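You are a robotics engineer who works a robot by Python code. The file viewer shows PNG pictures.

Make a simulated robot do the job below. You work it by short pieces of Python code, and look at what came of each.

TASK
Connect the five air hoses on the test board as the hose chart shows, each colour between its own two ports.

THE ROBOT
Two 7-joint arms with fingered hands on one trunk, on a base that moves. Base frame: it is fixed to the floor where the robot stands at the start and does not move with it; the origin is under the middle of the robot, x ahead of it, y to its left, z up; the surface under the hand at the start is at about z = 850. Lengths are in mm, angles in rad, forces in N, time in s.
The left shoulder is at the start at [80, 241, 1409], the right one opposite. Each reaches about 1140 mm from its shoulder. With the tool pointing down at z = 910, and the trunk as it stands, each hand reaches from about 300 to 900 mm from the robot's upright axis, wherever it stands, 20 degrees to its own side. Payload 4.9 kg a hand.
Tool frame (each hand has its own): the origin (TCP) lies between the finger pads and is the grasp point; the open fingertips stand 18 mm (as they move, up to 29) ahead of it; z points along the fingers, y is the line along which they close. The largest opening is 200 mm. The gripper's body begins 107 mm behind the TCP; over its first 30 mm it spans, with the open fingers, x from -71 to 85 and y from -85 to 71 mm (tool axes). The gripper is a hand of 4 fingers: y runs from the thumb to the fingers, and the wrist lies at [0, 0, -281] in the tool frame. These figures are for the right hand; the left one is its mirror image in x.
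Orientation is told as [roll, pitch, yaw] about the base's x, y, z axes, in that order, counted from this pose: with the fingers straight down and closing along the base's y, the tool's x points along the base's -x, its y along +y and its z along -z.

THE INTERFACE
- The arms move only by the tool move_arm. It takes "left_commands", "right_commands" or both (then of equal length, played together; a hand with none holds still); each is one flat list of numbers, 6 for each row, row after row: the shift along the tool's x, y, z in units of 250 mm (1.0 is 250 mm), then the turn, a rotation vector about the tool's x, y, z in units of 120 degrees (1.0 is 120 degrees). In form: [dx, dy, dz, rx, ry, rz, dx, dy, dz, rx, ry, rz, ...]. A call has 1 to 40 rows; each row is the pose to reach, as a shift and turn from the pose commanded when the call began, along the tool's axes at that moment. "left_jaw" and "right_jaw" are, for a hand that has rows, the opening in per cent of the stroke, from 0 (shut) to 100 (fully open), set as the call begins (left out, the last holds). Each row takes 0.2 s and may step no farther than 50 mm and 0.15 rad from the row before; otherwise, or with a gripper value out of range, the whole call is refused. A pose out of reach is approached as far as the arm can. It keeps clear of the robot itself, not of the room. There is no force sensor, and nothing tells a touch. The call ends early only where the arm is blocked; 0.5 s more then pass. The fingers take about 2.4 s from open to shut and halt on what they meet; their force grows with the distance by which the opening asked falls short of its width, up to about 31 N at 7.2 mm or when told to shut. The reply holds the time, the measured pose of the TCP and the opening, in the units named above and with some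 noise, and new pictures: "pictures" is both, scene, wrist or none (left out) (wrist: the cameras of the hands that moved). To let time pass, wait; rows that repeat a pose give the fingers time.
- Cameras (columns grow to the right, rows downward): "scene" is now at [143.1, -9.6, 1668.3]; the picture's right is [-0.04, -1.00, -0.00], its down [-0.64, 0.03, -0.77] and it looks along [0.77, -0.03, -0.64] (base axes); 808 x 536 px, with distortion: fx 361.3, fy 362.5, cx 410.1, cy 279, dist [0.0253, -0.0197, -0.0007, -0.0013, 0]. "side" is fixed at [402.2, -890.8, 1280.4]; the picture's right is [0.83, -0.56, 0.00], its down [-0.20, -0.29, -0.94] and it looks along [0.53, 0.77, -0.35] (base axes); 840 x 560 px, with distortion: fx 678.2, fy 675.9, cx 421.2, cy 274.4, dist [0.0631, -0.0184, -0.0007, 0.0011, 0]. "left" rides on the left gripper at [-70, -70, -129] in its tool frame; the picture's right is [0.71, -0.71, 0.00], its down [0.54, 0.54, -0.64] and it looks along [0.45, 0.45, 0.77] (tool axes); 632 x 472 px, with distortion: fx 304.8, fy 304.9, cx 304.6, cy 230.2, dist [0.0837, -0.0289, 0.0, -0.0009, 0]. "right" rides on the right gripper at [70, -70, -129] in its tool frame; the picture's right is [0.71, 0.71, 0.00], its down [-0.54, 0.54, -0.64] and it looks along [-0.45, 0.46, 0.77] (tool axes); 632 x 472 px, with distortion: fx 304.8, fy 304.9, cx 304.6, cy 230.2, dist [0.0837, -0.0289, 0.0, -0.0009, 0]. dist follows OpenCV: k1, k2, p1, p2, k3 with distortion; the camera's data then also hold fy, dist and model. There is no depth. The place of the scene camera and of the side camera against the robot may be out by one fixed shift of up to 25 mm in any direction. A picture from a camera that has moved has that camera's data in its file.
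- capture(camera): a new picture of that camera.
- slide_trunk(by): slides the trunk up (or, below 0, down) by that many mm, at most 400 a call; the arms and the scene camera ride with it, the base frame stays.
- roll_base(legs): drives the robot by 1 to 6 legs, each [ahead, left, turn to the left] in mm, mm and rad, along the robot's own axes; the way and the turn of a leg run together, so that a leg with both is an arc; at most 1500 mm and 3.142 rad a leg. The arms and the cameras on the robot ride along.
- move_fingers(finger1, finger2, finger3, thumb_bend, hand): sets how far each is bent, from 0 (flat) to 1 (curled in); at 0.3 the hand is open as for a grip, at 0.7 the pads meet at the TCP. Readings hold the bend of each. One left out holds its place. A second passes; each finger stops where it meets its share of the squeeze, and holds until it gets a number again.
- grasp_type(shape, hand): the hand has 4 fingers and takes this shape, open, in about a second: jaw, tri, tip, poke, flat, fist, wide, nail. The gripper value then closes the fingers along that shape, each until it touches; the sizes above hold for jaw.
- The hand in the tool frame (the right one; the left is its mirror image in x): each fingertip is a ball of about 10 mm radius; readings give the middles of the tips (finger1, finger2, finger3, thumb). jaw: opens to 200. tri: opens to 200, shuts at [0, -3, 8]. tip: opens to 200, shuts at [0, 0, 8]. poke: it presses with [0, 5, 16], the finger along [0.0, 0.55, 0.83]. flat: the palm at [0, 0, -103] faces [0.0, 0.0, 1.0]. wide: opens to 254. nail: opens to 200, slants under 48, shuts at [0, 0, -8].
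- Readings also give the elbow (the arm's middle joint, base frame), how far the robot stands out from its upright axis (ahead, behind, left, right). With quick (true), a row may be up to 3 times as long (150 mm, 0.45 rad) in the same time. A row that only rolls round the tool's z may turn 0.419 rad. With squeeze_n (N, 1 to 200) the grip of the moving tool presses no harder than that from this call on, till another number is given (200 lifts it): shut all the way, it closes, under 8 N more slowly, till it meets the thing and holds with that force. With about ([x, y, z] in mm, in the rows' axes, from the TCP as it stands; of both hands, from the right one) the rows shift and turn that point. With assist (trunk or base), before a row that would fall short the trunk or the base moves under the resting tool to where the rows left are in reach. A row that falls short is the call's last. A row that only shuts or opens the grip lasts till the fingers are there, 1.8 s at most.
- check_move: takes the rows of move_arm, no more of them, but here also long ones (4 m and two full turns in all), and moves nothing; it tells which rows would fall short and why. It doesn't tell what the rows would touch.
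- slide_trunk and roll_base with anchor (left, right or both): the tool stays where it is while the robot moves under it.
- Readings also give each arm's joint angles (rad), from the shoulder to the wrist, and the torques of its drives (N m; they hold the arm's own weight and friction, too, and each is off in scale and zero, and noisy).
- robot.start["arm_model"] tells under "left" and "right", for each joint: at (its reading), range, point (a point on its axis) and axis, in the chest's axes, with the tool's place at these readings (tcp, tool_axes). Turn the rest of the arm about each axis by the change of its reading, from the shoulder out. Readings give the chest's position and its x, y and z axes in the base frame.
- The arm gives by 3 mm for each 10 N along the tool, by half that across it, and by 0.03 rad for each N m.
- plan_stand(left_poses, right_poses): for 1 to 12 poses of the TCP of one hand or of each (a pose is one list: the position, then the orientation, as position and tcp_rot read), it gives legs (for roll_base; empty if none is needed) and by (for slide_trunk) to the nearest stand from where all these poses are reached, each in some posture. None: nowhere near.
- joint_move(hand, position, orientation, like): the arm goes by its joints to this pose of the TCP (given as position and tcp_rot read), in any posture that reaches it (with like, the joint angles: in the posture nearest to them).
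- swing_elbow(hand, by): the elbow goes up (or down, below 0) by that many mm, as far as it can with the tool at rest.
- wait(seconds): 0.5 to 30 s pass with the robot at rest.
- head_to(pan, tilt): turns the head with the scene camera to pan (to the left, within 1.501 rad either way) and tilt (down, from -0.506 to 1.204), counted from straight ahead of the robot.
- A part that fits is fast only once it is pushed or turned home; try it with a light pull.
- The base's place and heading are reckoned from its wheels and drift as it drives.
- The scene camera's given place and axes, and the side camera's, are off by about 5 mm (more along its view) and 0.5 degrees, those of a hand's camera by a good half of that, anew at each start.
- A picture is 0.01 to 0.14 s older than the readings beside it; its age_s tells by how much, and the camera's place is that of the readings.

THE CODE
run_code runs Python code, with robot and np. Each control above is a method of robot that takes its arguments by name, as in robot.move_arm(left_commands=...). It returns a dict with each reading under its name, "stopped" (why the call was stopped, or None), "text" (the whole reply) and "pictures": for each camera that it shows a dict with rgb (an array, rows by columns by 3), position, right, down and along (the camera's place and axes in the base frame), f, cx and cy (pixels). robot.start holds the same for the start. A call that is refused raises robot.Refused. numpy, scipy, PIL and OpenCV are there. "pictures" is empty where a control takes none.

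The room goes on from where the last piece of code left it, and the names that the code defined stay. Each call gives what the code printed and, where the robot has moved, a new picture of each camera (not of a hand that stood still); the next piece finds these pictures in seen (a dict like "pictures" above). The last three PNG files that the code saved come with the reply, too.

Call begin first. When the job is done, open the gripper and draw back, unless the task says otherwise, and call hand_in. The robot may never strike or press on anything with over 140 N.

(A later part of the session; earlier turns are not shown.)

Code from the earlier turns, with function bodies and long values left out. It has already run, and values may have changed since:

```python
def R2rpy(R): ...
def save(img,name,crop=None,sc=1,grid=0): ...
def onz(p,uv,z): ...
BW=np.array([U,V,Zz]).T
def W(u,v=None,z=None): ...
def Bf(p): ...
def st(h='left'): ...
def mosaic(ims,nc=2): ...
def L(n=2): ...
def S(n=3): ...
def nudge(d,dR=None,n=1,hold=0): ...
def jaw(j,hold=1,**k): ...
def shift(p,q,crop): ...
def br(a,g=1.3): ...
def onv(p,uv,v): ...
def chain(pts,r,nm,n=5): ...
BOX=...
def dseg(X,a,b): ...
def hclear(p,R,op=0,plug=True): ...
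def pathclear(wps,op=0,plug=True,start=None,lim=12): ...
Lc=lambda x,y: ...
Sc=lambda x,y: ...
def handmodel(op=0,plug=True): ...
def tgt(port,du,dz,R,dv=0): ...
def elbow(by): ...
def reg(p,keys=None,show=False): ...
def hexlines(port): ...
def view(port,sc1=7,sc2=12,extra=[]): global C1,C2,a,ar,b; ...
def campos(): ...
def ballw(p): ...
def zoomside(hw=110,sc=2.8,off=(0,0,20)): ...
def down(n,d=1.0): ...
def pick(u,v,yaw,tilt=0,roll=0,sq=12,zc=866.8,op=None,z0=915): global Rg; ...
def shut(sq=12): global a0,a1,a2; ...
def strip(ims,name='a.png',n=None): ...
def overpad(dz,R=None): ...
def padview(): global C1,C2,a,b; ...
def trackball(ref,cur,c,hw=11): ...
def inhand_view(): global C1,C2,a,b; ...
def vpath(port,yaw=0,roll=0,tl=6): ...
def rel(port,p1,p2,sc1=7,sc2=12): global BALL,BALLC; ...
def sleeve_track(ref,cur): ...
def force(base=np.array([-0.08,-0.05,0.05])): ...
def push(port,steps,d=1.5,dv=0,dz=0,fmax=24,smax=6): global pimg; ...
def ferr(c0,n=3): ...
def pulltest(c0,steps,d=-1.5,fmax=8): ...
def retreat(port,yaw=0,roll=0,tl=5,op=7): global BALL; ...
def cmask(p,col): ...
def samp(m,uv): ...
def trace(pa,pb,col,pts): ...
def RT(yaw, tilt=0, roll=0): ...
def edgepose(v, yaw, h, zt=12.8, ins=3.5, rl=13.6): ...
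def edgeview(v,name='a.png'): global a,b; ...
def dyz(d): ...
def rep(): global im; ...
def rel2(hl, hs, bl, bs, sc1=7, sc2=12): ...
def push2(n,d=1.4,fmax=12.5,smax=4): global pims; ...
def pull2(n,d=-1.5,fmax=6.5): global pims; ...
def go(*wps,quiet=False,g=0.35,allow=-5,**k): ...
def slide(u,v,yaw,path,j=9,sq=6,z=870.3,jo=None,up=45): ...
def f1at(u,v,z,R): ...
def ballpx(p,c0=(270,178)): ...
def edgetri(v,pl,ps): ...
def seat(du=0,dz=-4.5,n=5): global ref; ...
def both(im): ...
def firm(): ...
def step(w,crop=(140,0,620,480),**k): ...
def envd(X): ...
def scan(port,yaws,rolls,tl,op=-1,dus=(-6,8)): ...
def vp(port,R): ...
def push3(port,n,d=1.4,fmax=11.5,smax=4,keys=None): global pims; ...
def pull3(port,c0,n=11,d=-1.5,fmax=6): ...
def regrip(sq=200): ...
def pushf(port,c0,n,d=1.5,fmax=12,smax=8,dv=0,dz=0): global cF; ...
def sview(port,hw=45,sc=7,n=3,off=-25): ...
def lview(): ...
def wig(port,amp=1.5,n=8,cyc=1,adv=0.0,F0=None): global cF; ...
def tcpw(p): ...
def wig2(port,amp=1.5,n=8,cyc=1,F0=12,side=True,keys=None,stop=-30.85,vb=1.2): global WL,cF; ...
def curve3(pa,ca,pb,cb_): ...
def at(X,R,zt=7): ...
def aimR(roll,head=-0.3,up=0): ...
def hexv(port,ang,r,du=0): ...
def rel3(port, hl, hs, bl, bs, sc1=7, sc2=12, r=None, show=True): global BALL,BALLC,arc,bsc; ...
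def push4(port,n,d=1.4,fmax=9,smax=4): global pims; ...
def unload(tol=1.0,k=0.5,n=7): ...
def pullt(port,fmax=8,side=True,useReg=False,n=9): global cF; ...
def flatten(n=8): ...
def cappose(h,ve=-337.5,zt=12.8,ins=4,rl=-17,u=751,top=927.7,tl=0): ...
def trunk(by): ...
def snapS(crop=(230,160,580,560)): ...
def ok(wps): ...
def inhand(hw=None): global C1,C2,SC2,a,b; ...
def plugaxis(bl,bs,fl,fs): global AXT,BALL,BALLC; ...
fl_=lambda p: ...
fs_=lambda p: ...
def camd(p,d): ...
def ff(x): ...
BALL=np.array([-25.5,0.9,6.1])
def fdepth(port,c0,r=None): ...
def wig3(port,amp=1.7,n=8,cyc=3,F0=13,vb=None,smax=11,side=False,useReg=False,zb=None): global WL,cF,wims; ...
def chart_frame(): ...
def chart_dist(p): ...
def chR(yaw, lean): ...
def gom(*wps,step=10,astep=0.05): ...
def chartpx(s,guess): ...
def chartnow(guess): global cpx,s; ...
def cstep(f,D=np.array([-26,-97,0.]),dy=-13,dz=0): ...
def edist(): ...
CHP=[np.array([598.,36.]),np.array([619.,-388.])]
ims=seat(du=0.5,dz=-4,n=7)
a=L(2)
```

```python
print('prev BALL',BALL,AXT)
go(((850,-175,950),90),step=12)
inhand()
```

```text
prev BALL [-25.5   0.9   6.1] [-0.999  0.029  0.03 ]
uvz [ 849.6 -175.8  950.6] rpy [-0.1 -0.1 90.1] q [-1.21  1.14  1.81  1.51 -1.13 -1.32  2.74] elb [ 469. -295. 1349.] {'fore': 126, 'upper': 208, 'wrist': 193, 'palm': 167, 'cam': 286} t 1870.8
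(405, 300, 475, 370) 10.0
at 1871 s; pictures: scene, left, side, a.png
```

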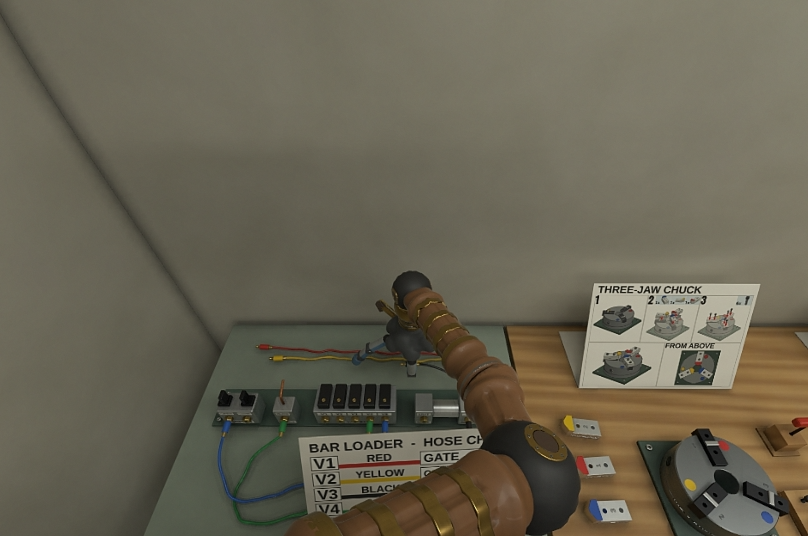

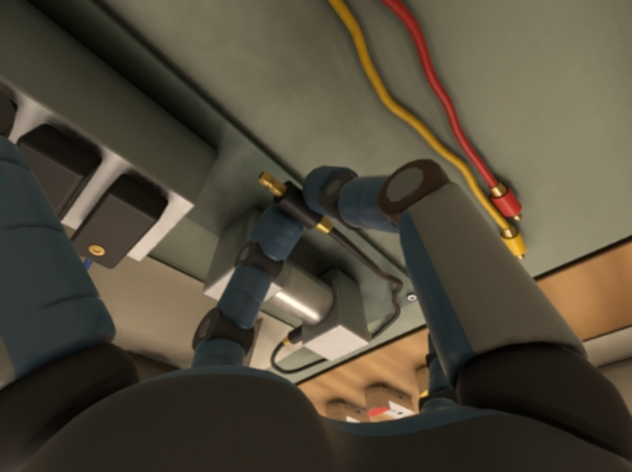

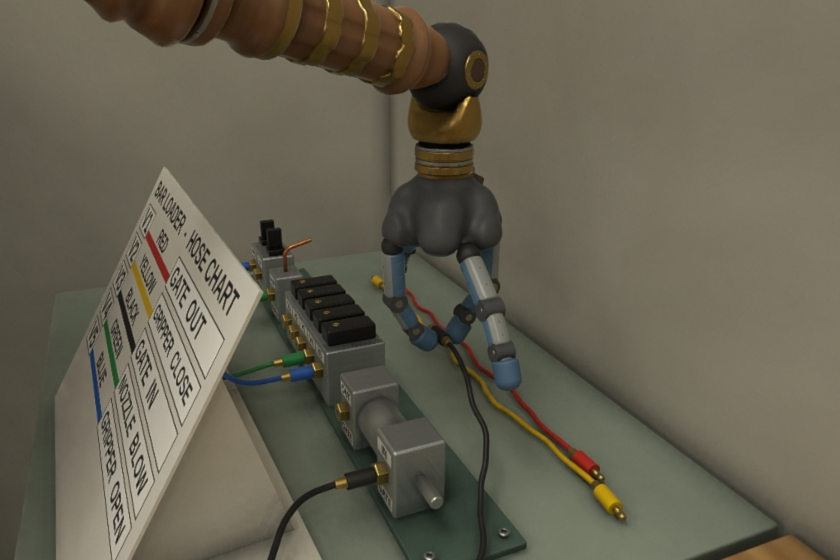

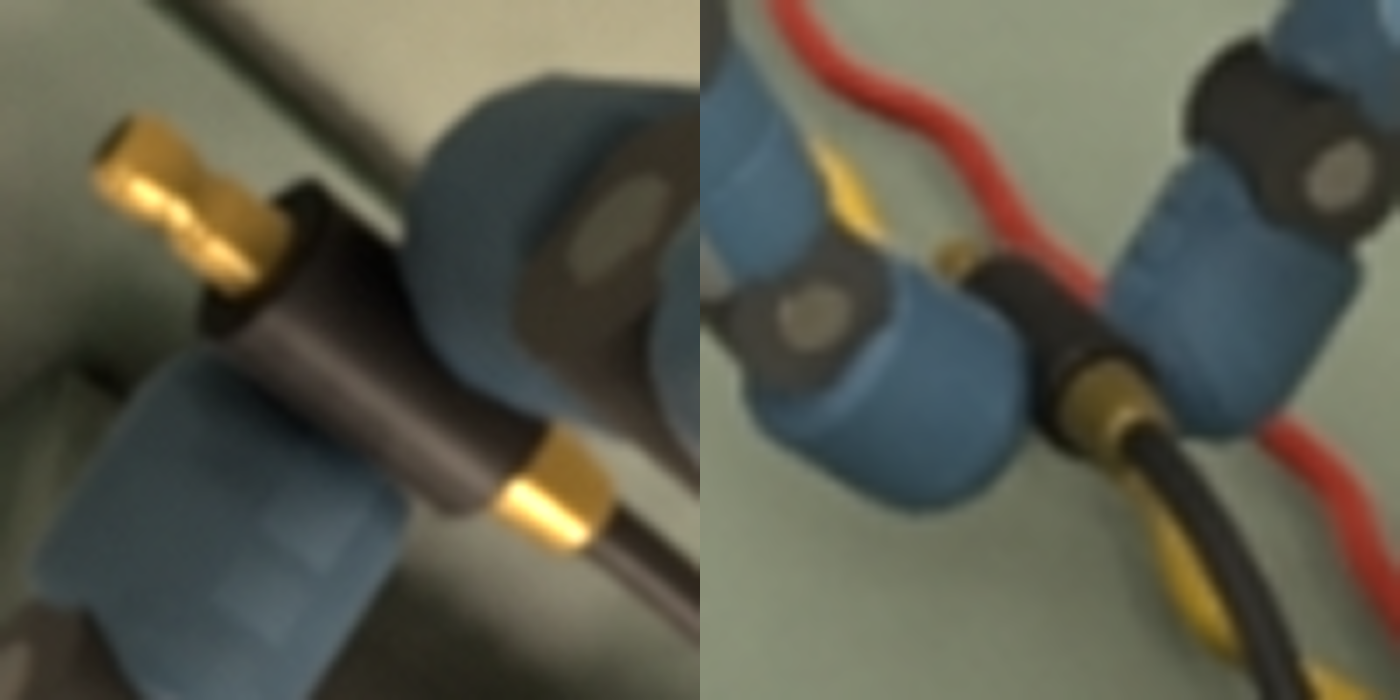

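```python
plugaxis((140,160),(957,262),(556,487),(1113,412))
print(ballpx(a,(266,178)))
```

```text
[-28.03   0.33   6.56] [1.1, 1.1]
[15.85 -0.28  6.72] [0.1, 0.1]
len 43.9
pitch(up+) 0.2 yaw(+y) 0.8
[265.705 181.526]
at 1871 s; pictures: none, as the robot has not moved
```

```python
ref=L(2); cb=(265,180); cf=(324,224)
sims=[]
CR_=(200,0,640,560)
print(ok([((845,-205,1040),90),((835,-205,1140),90)]))
step(((845,-205,1040),90),crop=CR_)
step(((835,-205,1140),90),crop=CR_)
trunk(70); snapS(CR_); print(both(L(1)),force(),edist())
save(mosaic(sims,3),'a.png')
```

```text
[[845, -205, 1040], [835, -205, 1140]] every row is in reach
True
(array([0.05, 0.24]), array([0.14, 0.06])) [-0.1  0.4 -0. ] {'fore': 191, 'upper': 258, 'wrist': 202, 'palm': 162, 'cam': 281} [ 452. -325. 1395.]
(array([-0.16, -0.14]), array([ 0.12, -0.03])) [-0.9  0.3 -0. ] {'fore': 265, 'upper': 305, 'wrist': 246, 'palm': 194, 'cam': 304} [ 443. -340. 1443.]
trunk 70 [ 836.3 -205.6 1210.1] None
(array([-0.04,  0.12]), array([-0.1 ,  0.01])) [-0.5  0.3 -0. ] 196
at 1876 s; pictures: scene, right, left, side, a.png
```

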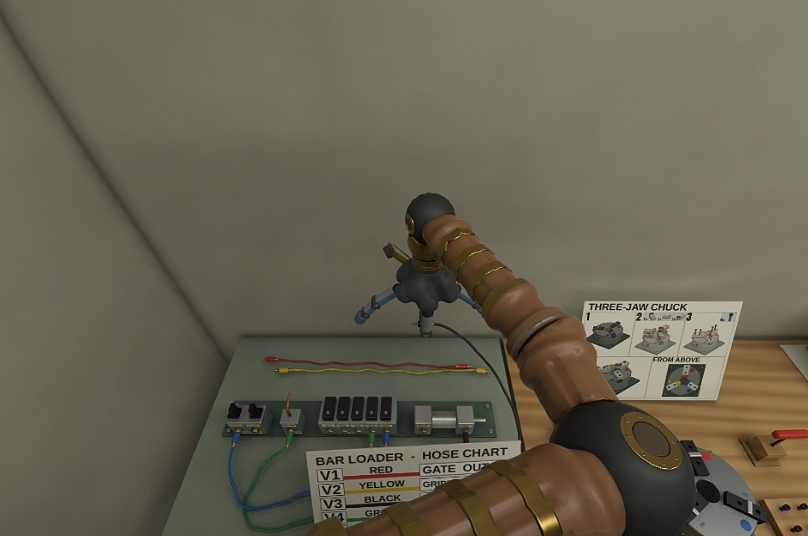

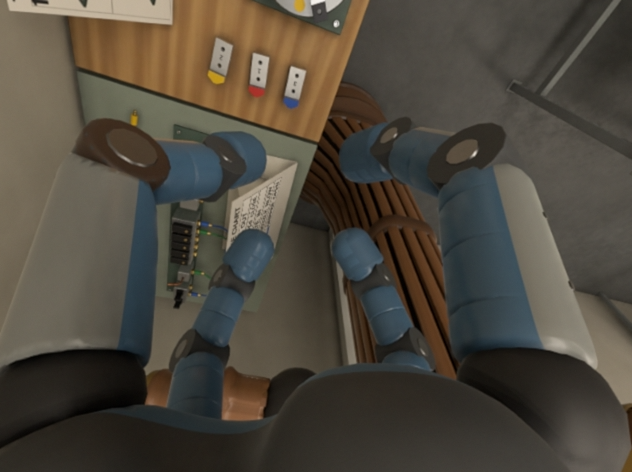

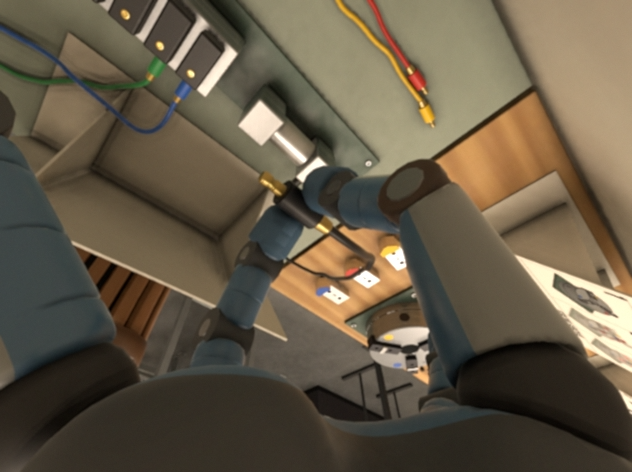

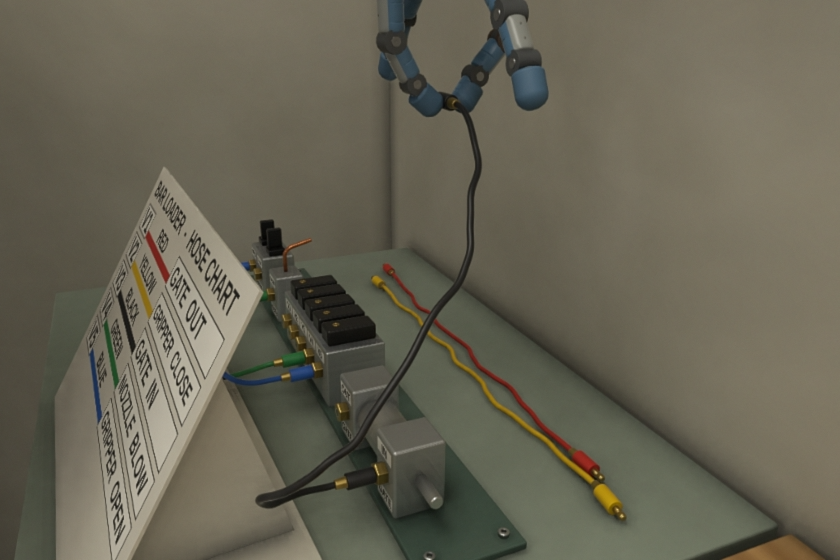

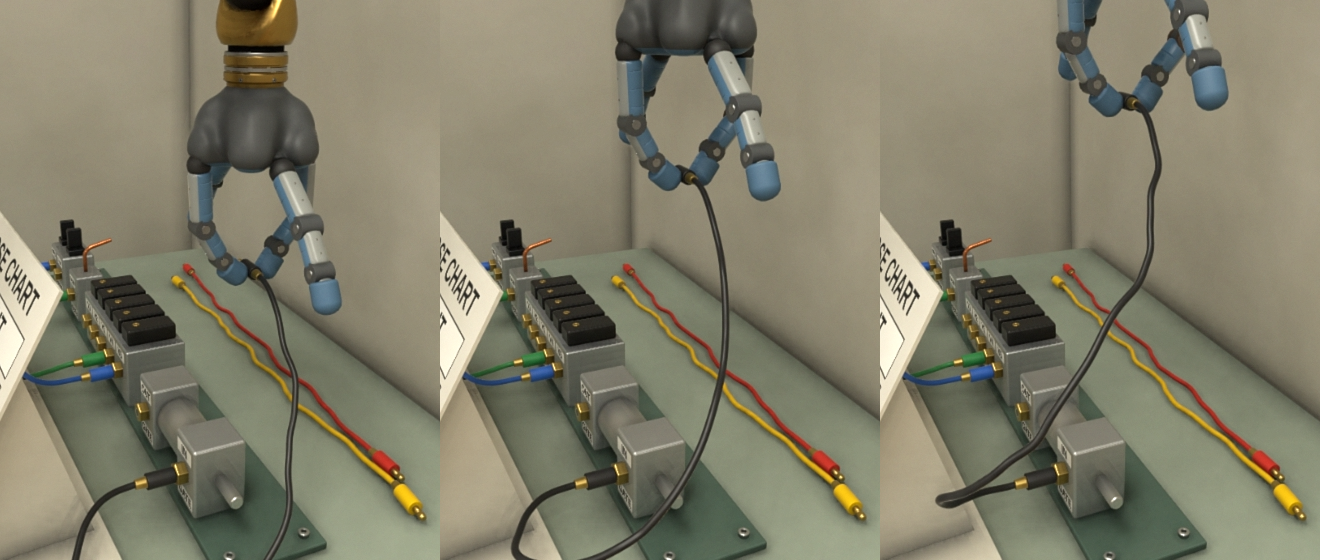

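```python
sims=[]
print(ok([((820,-100,1210),90),((800,-10,1175),90)]))
step(((820,-100,1210),90),crop=CR_)
step(((800,-10,1175),90),crop=CR_)
save(mosaic(sims,2),'a.png',sc=1.3)
```

```text
[[820, -100, 1210], [800, -10, 1175]] every row is in reach
True
(array([0.27, 0.5 ]), array([0.02, 0.2 ])) [-0.1  0.4 -0. ] {'fore': 328, 'upper': 344, 'wrist': 288, 'palm': 231, 'cam': 333} [ 475. -325. 1504.]
(array([0.21, 0.41]), array([0.05, 0.04])) [ 0.1  1.  -0. ] {'fore': 297, 'upper': 307, 'wrist': 252, 'palm': 195, 'cam': 300} [ 506. -301. 1474.]
at 1879 s; pictures: scene, left, side, a.png
```

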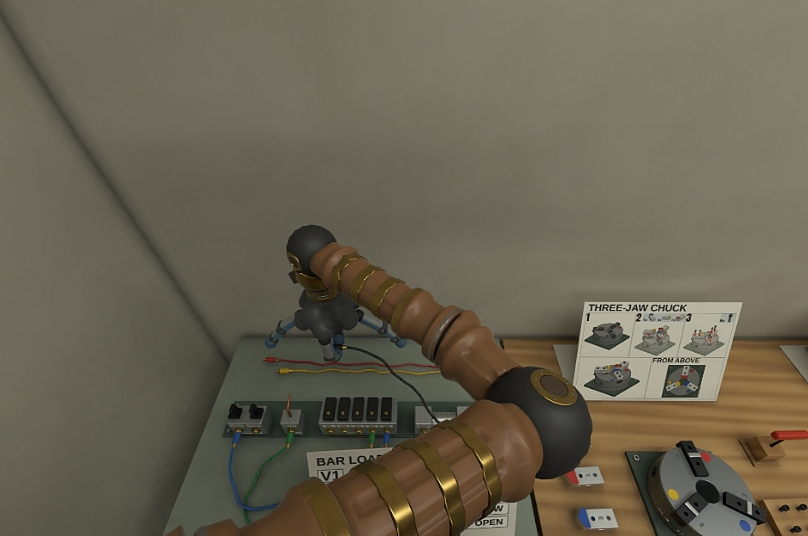

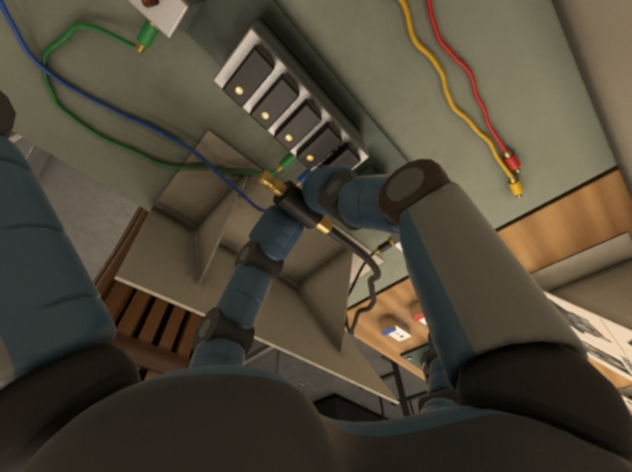

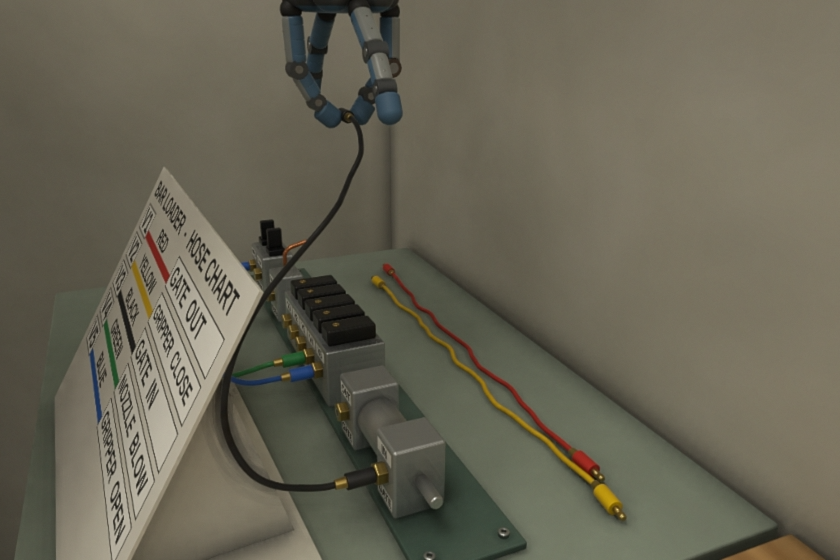

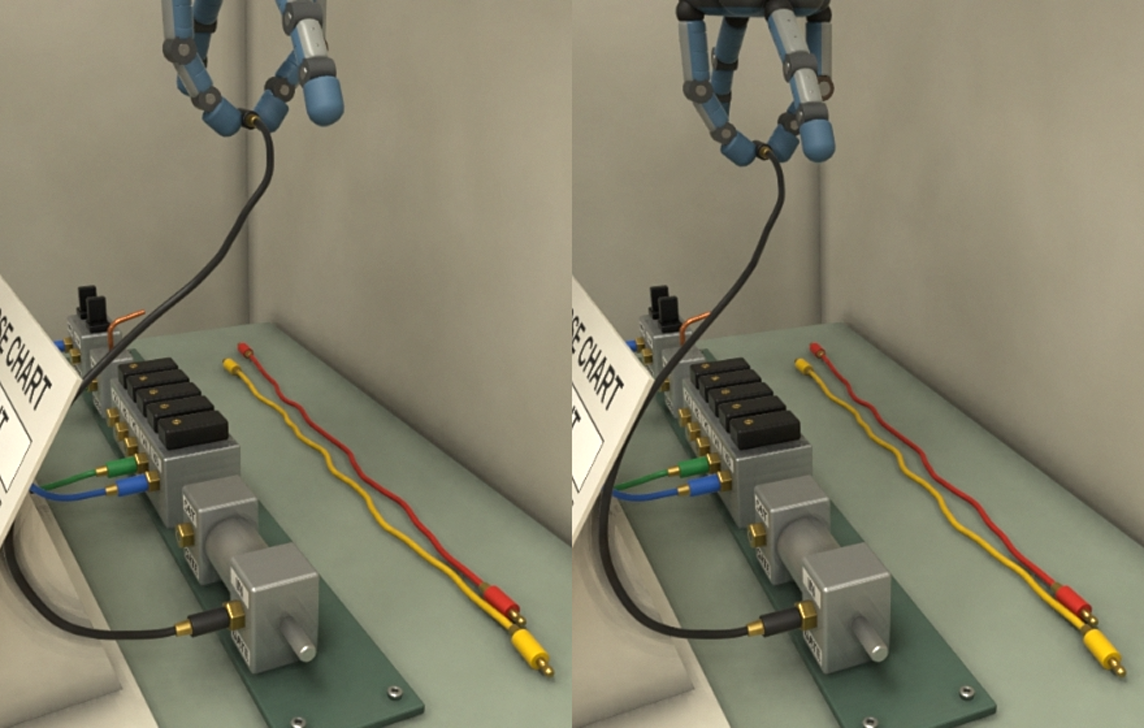

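```python
def chk_chart():
    s=S(1); c=chartpx(s,[(163.5,165.8),(259,291)]); X=[Bf(onz(s,x,1116)).round() for x in c]; print('chart',c.round(1).tolist(),X[0],X[1])
chk_chart()
sims=[]; CR_=(150,60,560,560)
step(((795,25,1115),90),crop=CR_)
step(((790,45,1050),90),crop=CR_)
chk_chart()
save(mosaic(sims,2),'a.png',sc=1.4)
```

```text
chart [[163.39999389648438, 166.0], [259.0, 291.0]] [ 597.   35. 1116.] [ 619. -388. 1116.]
(array([0.12, 0.59]), array([ 0.15, -0.09])) [ 0. -0.  0.] {'fore': 251, 'upper': 269, 'wrist': 207, 'palm': 155, 'cam': 271} [ 519. -277. 1437.]
(array([0.35, 1.35]), array([-0.08,  0.16])) [-0.2  0.4 -0. ] {'fore': 202, 'upper': 237, 'wrist': 168, 'palm': 123, 'cam': 250} [ 515. -258. 1404.]
chart [[163.3000030517578, 166.10000610351562], [259.0, 291.0]] [ 597.   34. 1116.] [ 619. -388. 1116.]
at 1882 s; pictures: scene, left, side, a.png
```

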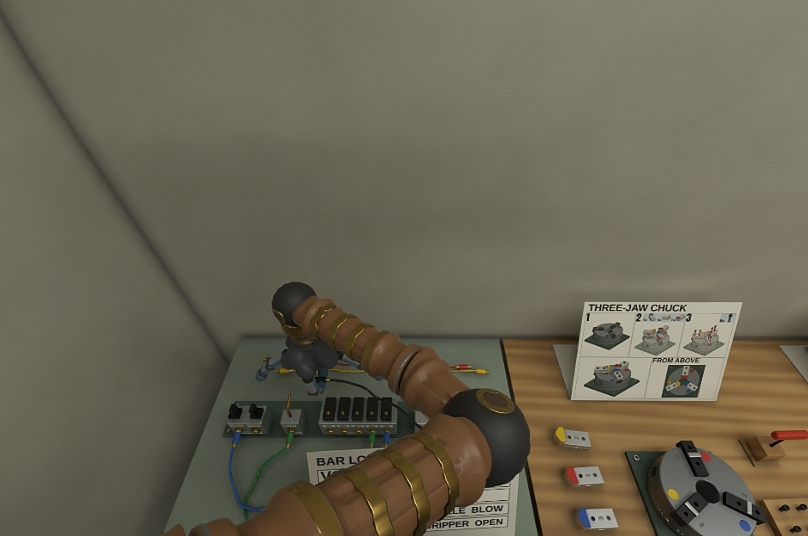

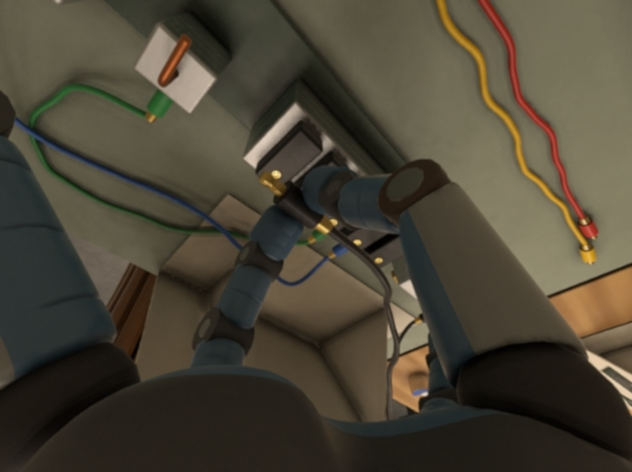

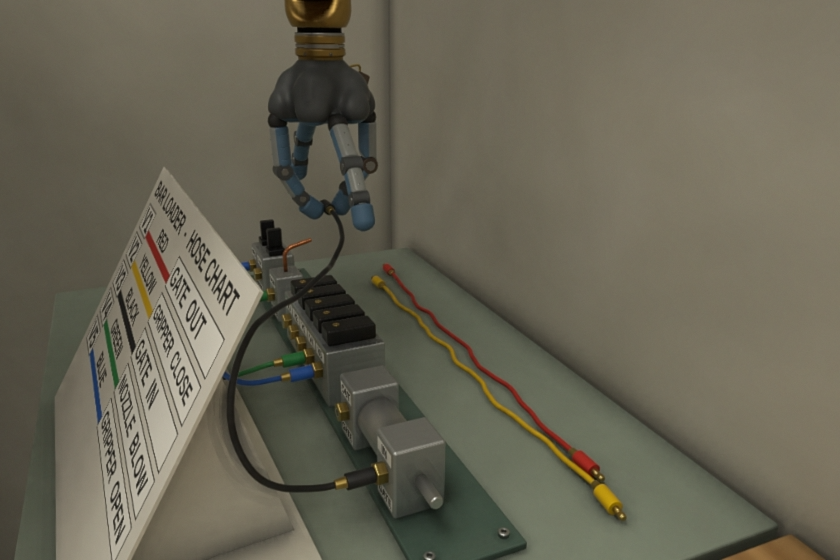

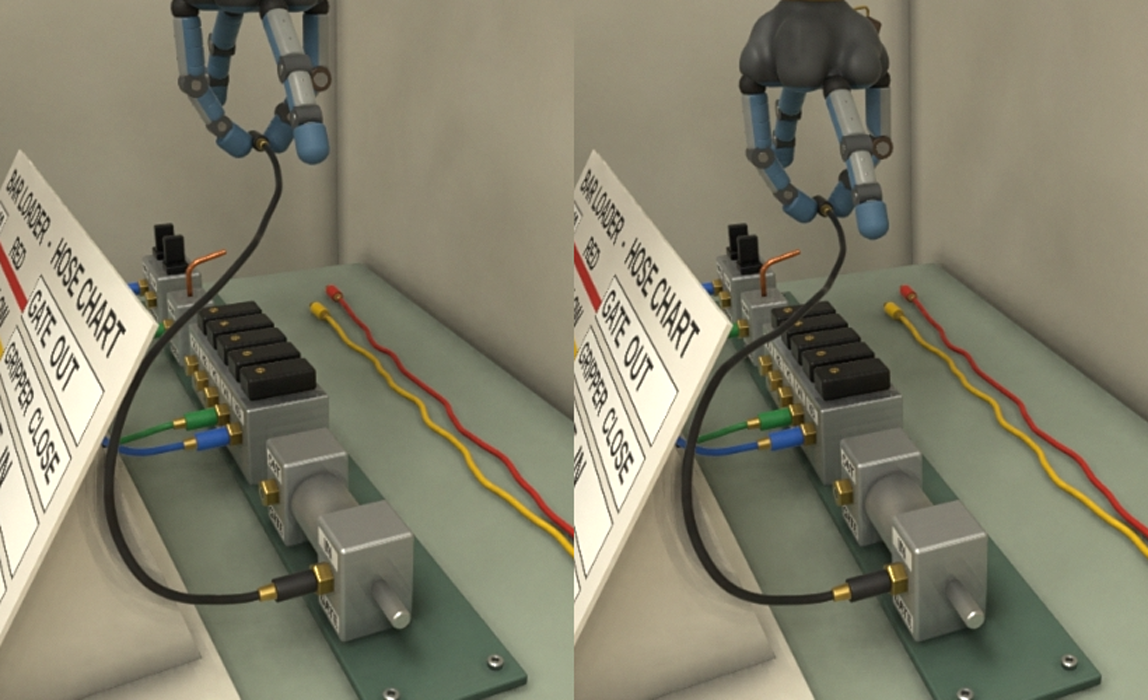

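```python
def _envd0(X):
    D={}
    for k,(u0,u1,v0,v1,z1) in BOX.items():
        d=np.c_[np.maximum(u0-X[:,0],X[:,0]-u1),np.maximum(v0-X[:,1],X[:,1]-v1),X[:,2]-z1]; D[k]=np.linalg.norm(np.maximum(d,0),axis=1)+np.minimum(d.max(1),0)
    D['tube']=np.minimum(dseg(X,(748,138,928),(750,138,956)),dseg(X,(750,138,956),(790,137,971)))-3
    # map into the chart's original place
    def fr(TL,TR):
        e=(TL-TR)/np.linalg.norm(TL-TR); return (TL+TR)/2,np.array([[e[1],-e[0]],e])
    c1,M1=fr(*CHP); c0,M0=fr(np.array([607.,37]),np.array([614.,-389]))
    Y=X.copy(); Y[:,:2]=c0+((X[:,:2]-c1)@M1.T)@M0
    uz=Y[:,[0,2]]
    D['chart']=np.hypot(dseg(uz,(469,852),(619,1116)),np.maximum(0,np.maximum(-386-Y[:,1],Y[:,1]-37)))
    nrm=np.array([198,60.])/np.hypot(198,60); out=np.maximum((uz-[641,854])@nrm,Y[:,2]-1055)
    for nm,v0 in (('ribL',-50.3),('ribR',-300.5)): D[nm]=np.hypot(np.maximum(out,0),np.maximum(np.abs(Y[:,1]-v0)-2,0))
    D['wallB']=1083-X[:,0];D['wallL']=505-X[:,1]
    return D
scan('V3',(0,-1,-2.3,-3.5),(0,2,4,6,8),0)
R3=aimR(4,head=-1.0); print(np.degrees(R2rpy(BW.T@R3)).round(1))
wps=[((790,35,1025),60),((785,15,1010),35),((772,-15,1000),RT(12,0,2))]+vp('V3',R3)
pathclear(wps); ok(wps)
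```

```text
0 0 {'f1-sol': -4.2, 'f3-ribL': -0.8, 'pinch-nbV4': 1.1, 'f1-valve': 5.3}
0 2 {'f1-sol': -4.3, 'f3-ribL': 1.8, 'pinch-nbV4': 1.9, 'f1-valve': 5.3}
0 4 {'f1-sol': -4.3, 'pinch-nbV4': 2.6, 'f3-ribL': 3.2, 'f1-valve': 5.3}
0 6 {'f1-sol': -4.4, 'pinch-nbV4': 3.4, 'f3-ribL': 3.8, 'f1-valve': 5.2}
0 8 {'f1-sol': -4.5, 'pinch-nbV4': 4.2, 'f3-ribL': 4.4, 'f1-valve': 5.1}
-1 0 {'f1-sol': -4.3, 'f3-ribL': 1.3, 'pinch-nbV4': 1.5, 'f1-valve': 5.3}
-1 2 {'f1-sol': -4.2, 'pinch-nbV4': 2.3, 'f3-ribL': 4.1, 'f1-valve': 5.3}
-1 4 {'f1-sol': -4.3, 'pinch-nbV4': 3.0, 'f1-valve': 5.3}
-1 6 {'f1-sol': -4.3, 'pinch-nbV4': 3.8, 'f1-valve': 5.2}
-1 8 {'f1-sol': -4.4, 'pinch-nbV4': 4.6, 'f1-valve': 5.1}
-2.3 0 {'f1-sol': -4.3, 'pinch-nbV4': 2.1, 'f3-ribL': 4.0, 'f1-valve': 5.3}
-2.3 2 {'f1-sol': -4.3, 'pinch-nbV4': 2.8, 'f1-valve': 5.3}
-2.3 4 {'f1-sol': -4.2, 'pinch-nbV4': 3.6, 'f1-valve': 5.3}
-2.3 6 {'f1-sol': -4.2, 'pinch-nbV4': 4.3, 'f1-valve': 5.3}
-2.3 8 {'f1-sol': -4.3, 'pinch-nbV4': 5.1, 'f1-valve': 5.2}
-3.5 0 {'f1-sol': -4.4, 'pinch-nbV4': 2.6, 'f1-valve': 5.2}
-3.5 2 {'f1-sol': -4.3, 'pinch-nbV4': 3.3, 'f1-valve': 5.3}
-3.5 4 {'f1-sol': -4.2, 'pinch-nbV4': 4.1, 'f1-valve': 5.3}
-3.5 6 {'f1-sol': -4.2, 'pinch-nbV4': 4.8, 'f1-valve': 5.3}
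-3.5 8 {'f1-sol': -4.2, 'f1-valve': 5.2, 'pinch-nbV4': 5.6}
[-4.   0.2 -1.8]
[ 790   35 1025] {}
[ 785   15 1010] {}
[ 772  -15 1000] {}
[734.7 -35.6 992.2] {'f3-ribL': 7.3}
[719.7 -35.6 980.2] {'f3-ribL': 7.5}
[705.7 -35.6 970.2] {'f3-ribL': 7.7, 'nip-sol': 11.2}
[698.7 -35.6 956.2] {'nip-sol': 4.6, 'f3-ribL': 8.1}
[694.7 -35.6 940.2] {'nip-valve': 6.0, 'nip-sol': 6.3, 'f3-ribL': 8.3}
[688.7 -35.6 929.2] {'nip-valve': 5.5, 'f3-ribL': 8.4, 'nip-sol': 11.3}
[684.2 -35.6 916.2] {'f1-sol': 4.5, 'f3-ribL': 8.6, 'nip-valve': 10.3, 'pinch-nbV4': 11.7}
[684.2 -35.6 907.2] {'f1-sol': -0.7, 'pinch-nbV4': 6.9, 'f1-valve': 8.2, 'f3-ribL': 8.7}
[684.2 -35.6 902.2] {'f1-sol': -3.8, 'pinch-nbV4': 4.1, 'f1-valve': 5.6, 'f3-ribL': 8.7}
[[790, 35, 1025], [785, 15, 1010], [772, -15, 1000], [735.0, -36.0, 992.0], [720.0, -36.0, 980.0], [706.0, -36.0, 970.0], [699.0, -36.0, 956.0], [695.0, -36.0, 940.0], [689.0, -36.0, 929.0], [684.0, -36.0, 916.0], [684.0, -36.0, 907.0], [684.0, -36.0, 902.0]] every row is in reach
at 1882 s; pictures: scene, side
```

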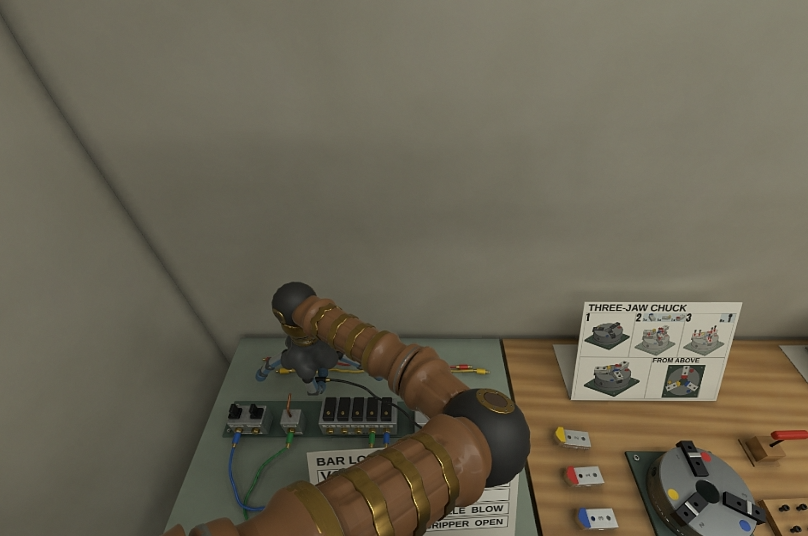

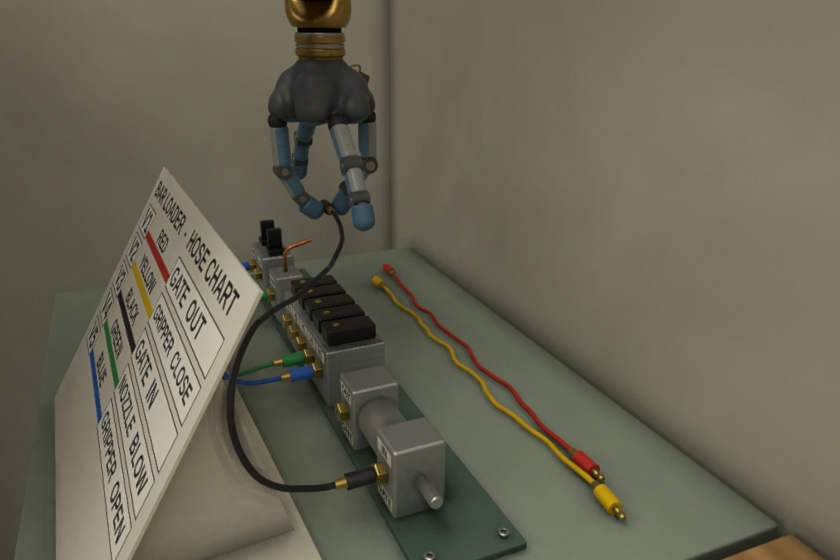

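```python
import linecache
R3=aimR(4,head=-1.0,up=2.5); print(np.degrees(R2rpy(BW.T@R3)).round(1))
pathclear(vp('V3',R3)[-4:],start=(W(vp('V3',R3)[-5][0]),R3),lim=6)
sims=[]; CR_=(150,100,500,560)
step(((790,35,1025),60),crop=CR_)
step(((785,20,1010),35),crop=CR_)
chk_chart()
save(mosaic(sims,2),'a.png',sc=1.6)
```

```text
[-3.9 -2.3 -1.8]
[688.5 -35.6 928. ] {'nip-valve': 5.5}
[684.  -35.6 915. ] {'f1-sol': 5.3}
[684.  -35.6 906. ] {'f1-sol': -0.5}
[684.  -35.6 901. ] {'f1-sol': -3.3, 'pinch-nbV4': 3.6}
(array([-0.05,  0.62]), array([-0.08, -0.13])) [-0.   0.9 -0. ] {'fore': 166, 'upper': 208, 'wrist': 157, 'palm': 117, 'cam': 260} [ 488. -243. 1363.]
(array([-0.06,  0.62]), array([-0.26,  0.22])) [-0.2  0.3 -0. ] {'fore': 140, 'upper': 196, 'wrist': 145, 'palm': 108, 'cam': 252} [ 460. -233. 1328.]
chart [[163.3000030517578, 166.10000610351562], [259.0, 291.0]] [ 597.   34. 1116.] [ 619. -388. 1116.]
at 1885 s; pictures: scene, left, side, a.png
```

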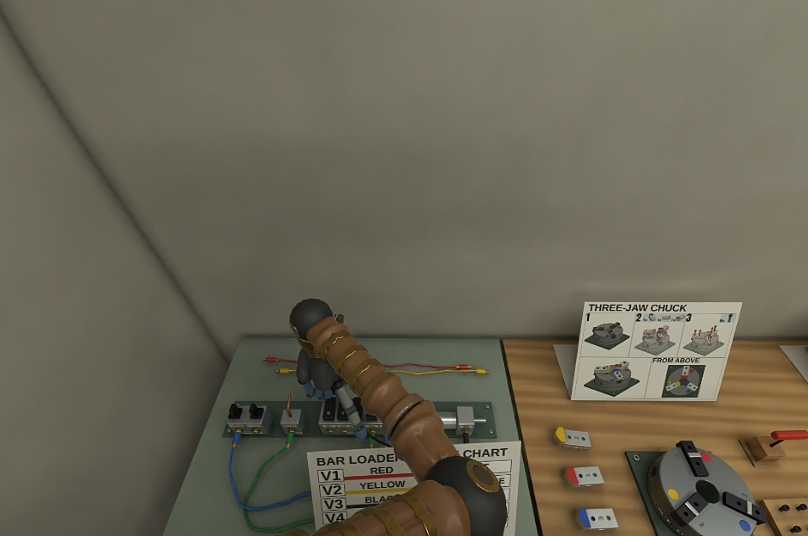

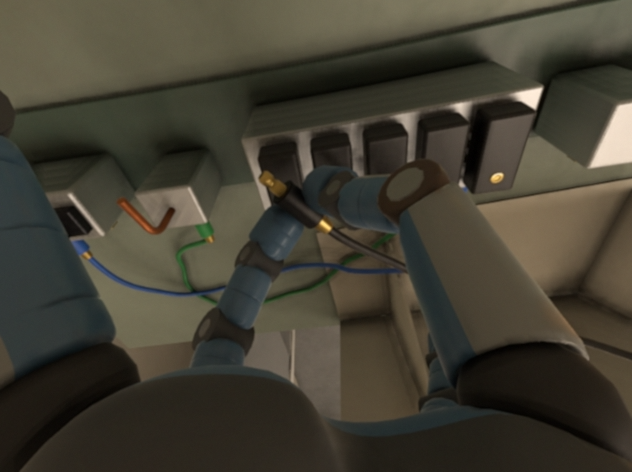

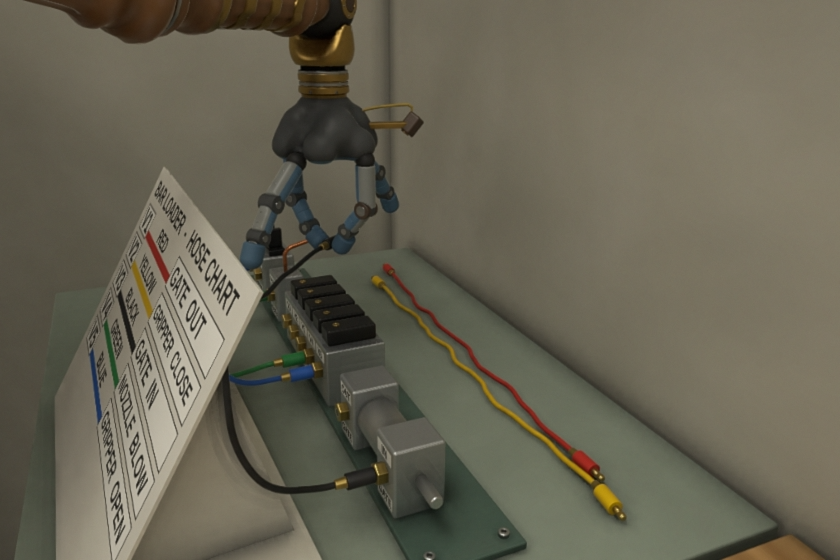

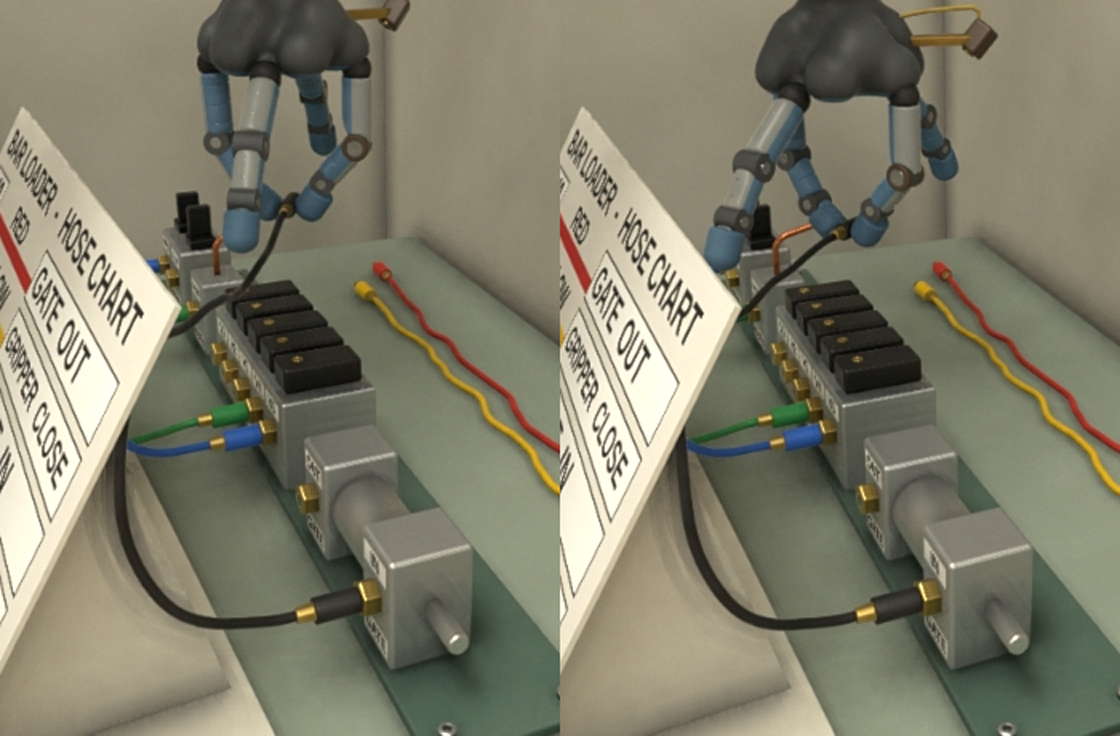

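```python
R3=aimR(4,head=-1.0,up=0.5); pth=vp('V3',R3)
sims=[]
step(((772,-10,1000),RT(12,0,2)),crop=CR_)
step(pth[0],crop=CR_)
chk_chart()
save(mosaic(sims,2),'a.png',sc=1.6); save(L(2),'b.png',sc=1.6)
```

```text
(array([0.1 , 0.99]), array([-0.33,  0.08])) [-0.4 -0.4  0. ] {'fore': 122, 'upper': 201, 'wrist': 128, 'palm': 93, 'cam': 220} [ 426. -232. 1305.]
(array([-0.14,  0.66]), array([-0.5 ,  0.15])) [-0.7 -0.7  0. ] {'fore': 110, 'upper': 227, 'wrist': 90, 'palm': 54, 'cam': 165} [ 381. -229. 1292.]
chart [[163.39999389648438, 166.10000610351562], [259.0, 291.0]] [ 597.   34. 1116.] [ 619. -388. 1116.]
at 1888 s; pictures: scene, left, side, a.png, b.png
```

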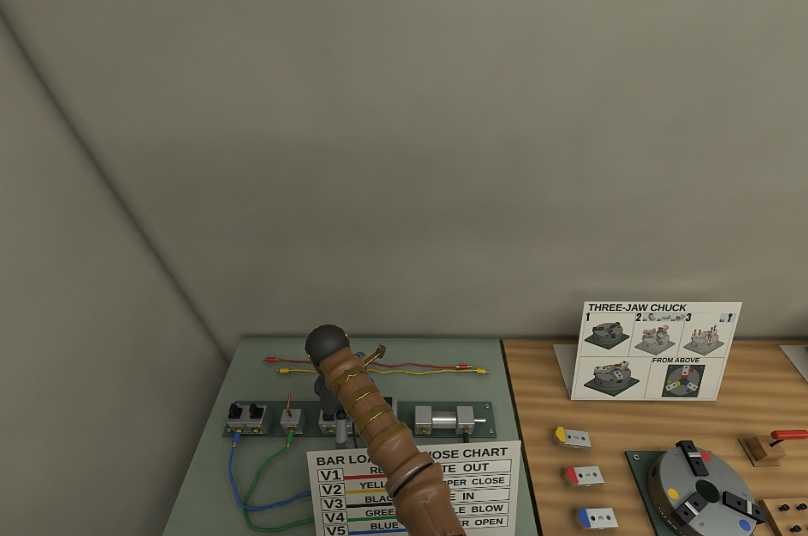

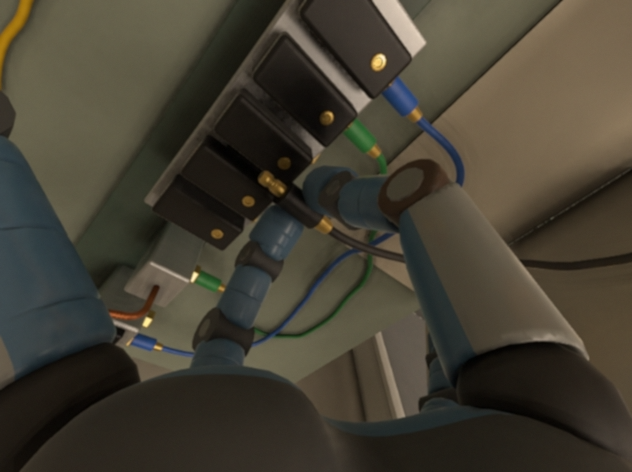

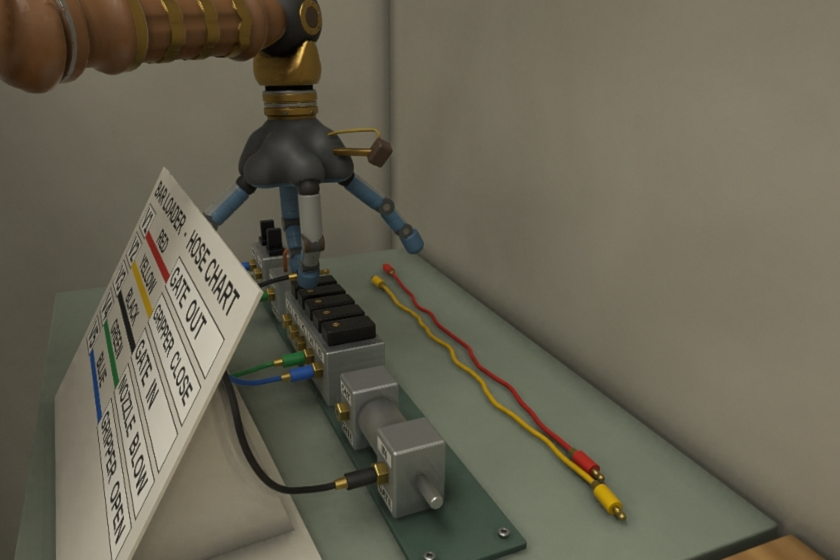

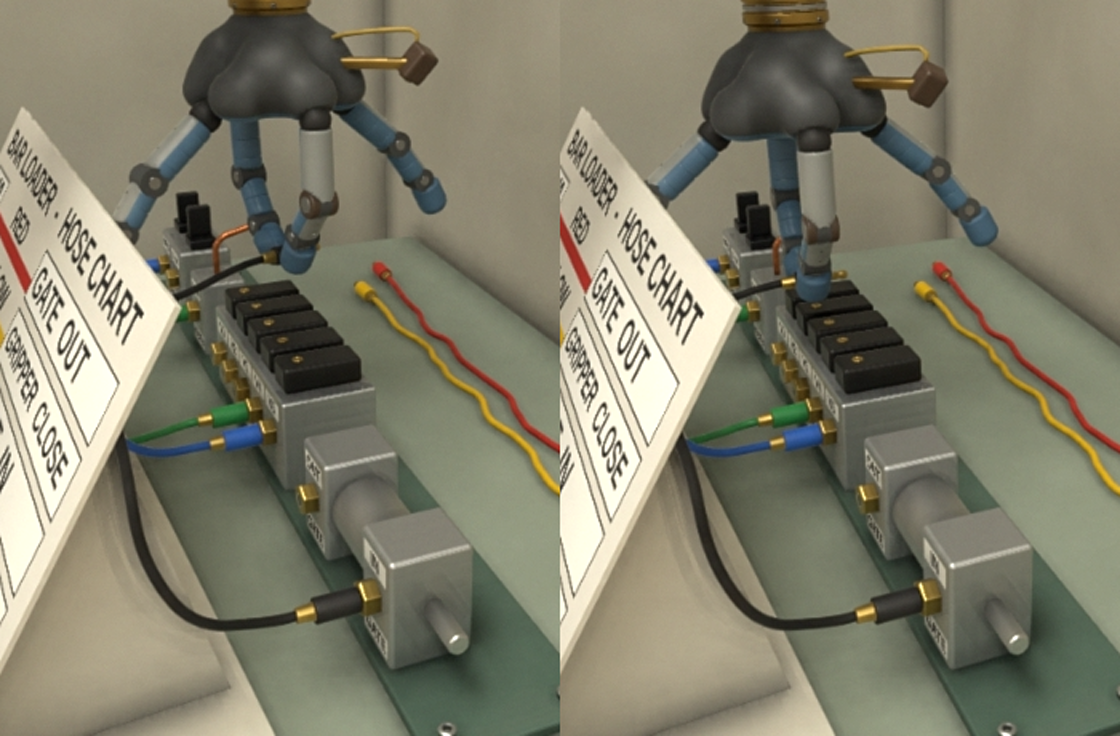

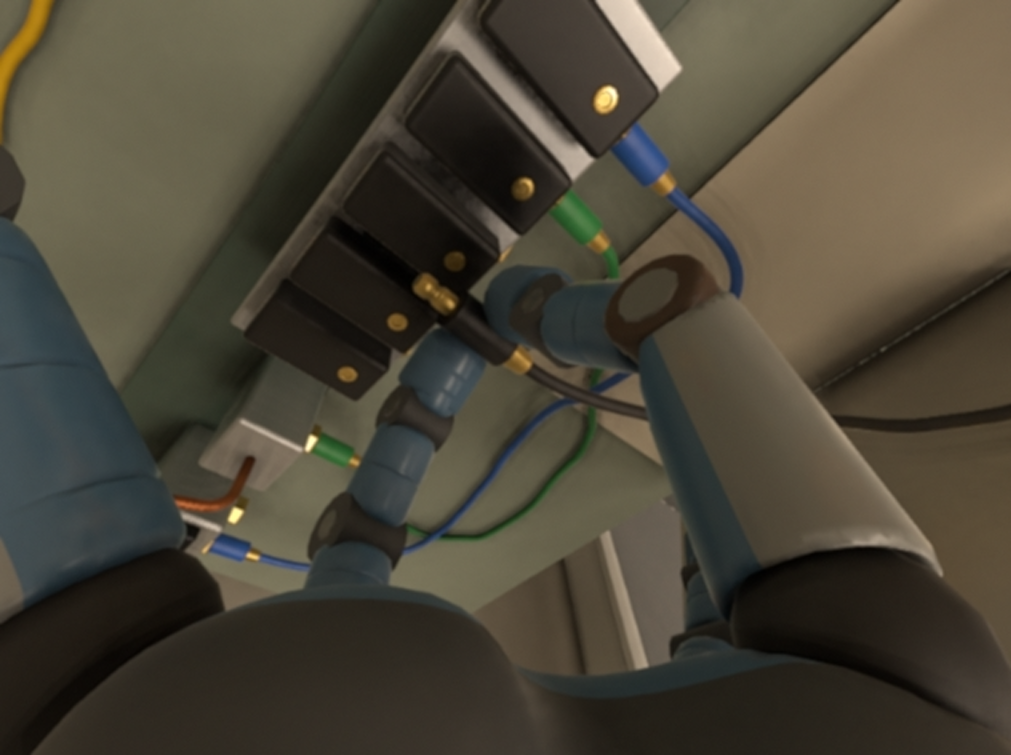

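```python
elbow(90)
sims=[]
for w in pth[1:4]: step(w,crop=CR_,step=10)
chk_chart(); st()
save(mosaic(sims,3),'a.png',sc=1.3); save(L(2),'b.png',sc=1.6)
```

```text
uvz [733.7 -34.8 992.6] rpy [-3.8 -0.3 -1.9] q [-1.29  1.03  2.01  1.91 -0.85 -1.45  0.72] elb [ 427. -282. 1366.] {'fore': 134, 'upper': 247, 'wrist': 90, 'palm': 54, 'cam': 166} t 1889.6
(array([0.19, 0.69]), array([-0.48,  0.16])) [-0.7 -1.   0.1] {'fore': 118, 'upper': 250, 'wrist': 72, 'palm': 40, 'cam': 151} [ 416. -282. 1365.]
(array([-0.82, -0.63]), array([-0.46,  0.16])) [-0.  -0.7  0.1] {'fore': 107, 'upper': 254, 'wrist': 58, 'palm': 29, 'cam': 139} [ 406. -282. 1359.]
(array([0.08, 1.15]), array([-0.43,  0.1 ])) [ 0.1 -0.9  0.1] {'fore': 93, 'upper': 253, 'wrist': 50, 'palm': 26, 'cam': 133} [ 401. -280. 1357.]
chart [[163.3000030517578, 166.1999969482422], [259.0, 291.0]] [ 597.   34. 1116.] [ 619. -388. 1116.]
uvz [699.7 -34.6 958.2] rpy [-4.1 -0.3 -1.9] q [-1.35  1.    2.11  1.92 -0.78 -1.4   0.71] elb [ 401. -280. 1357.] {'fore': 93, 'upper': 253, 'wrist': 50, 'palm': 26, 'cam': 133} t 1892.2
at 1892 s; pictures: scene, left, side, a.png, b.png
```

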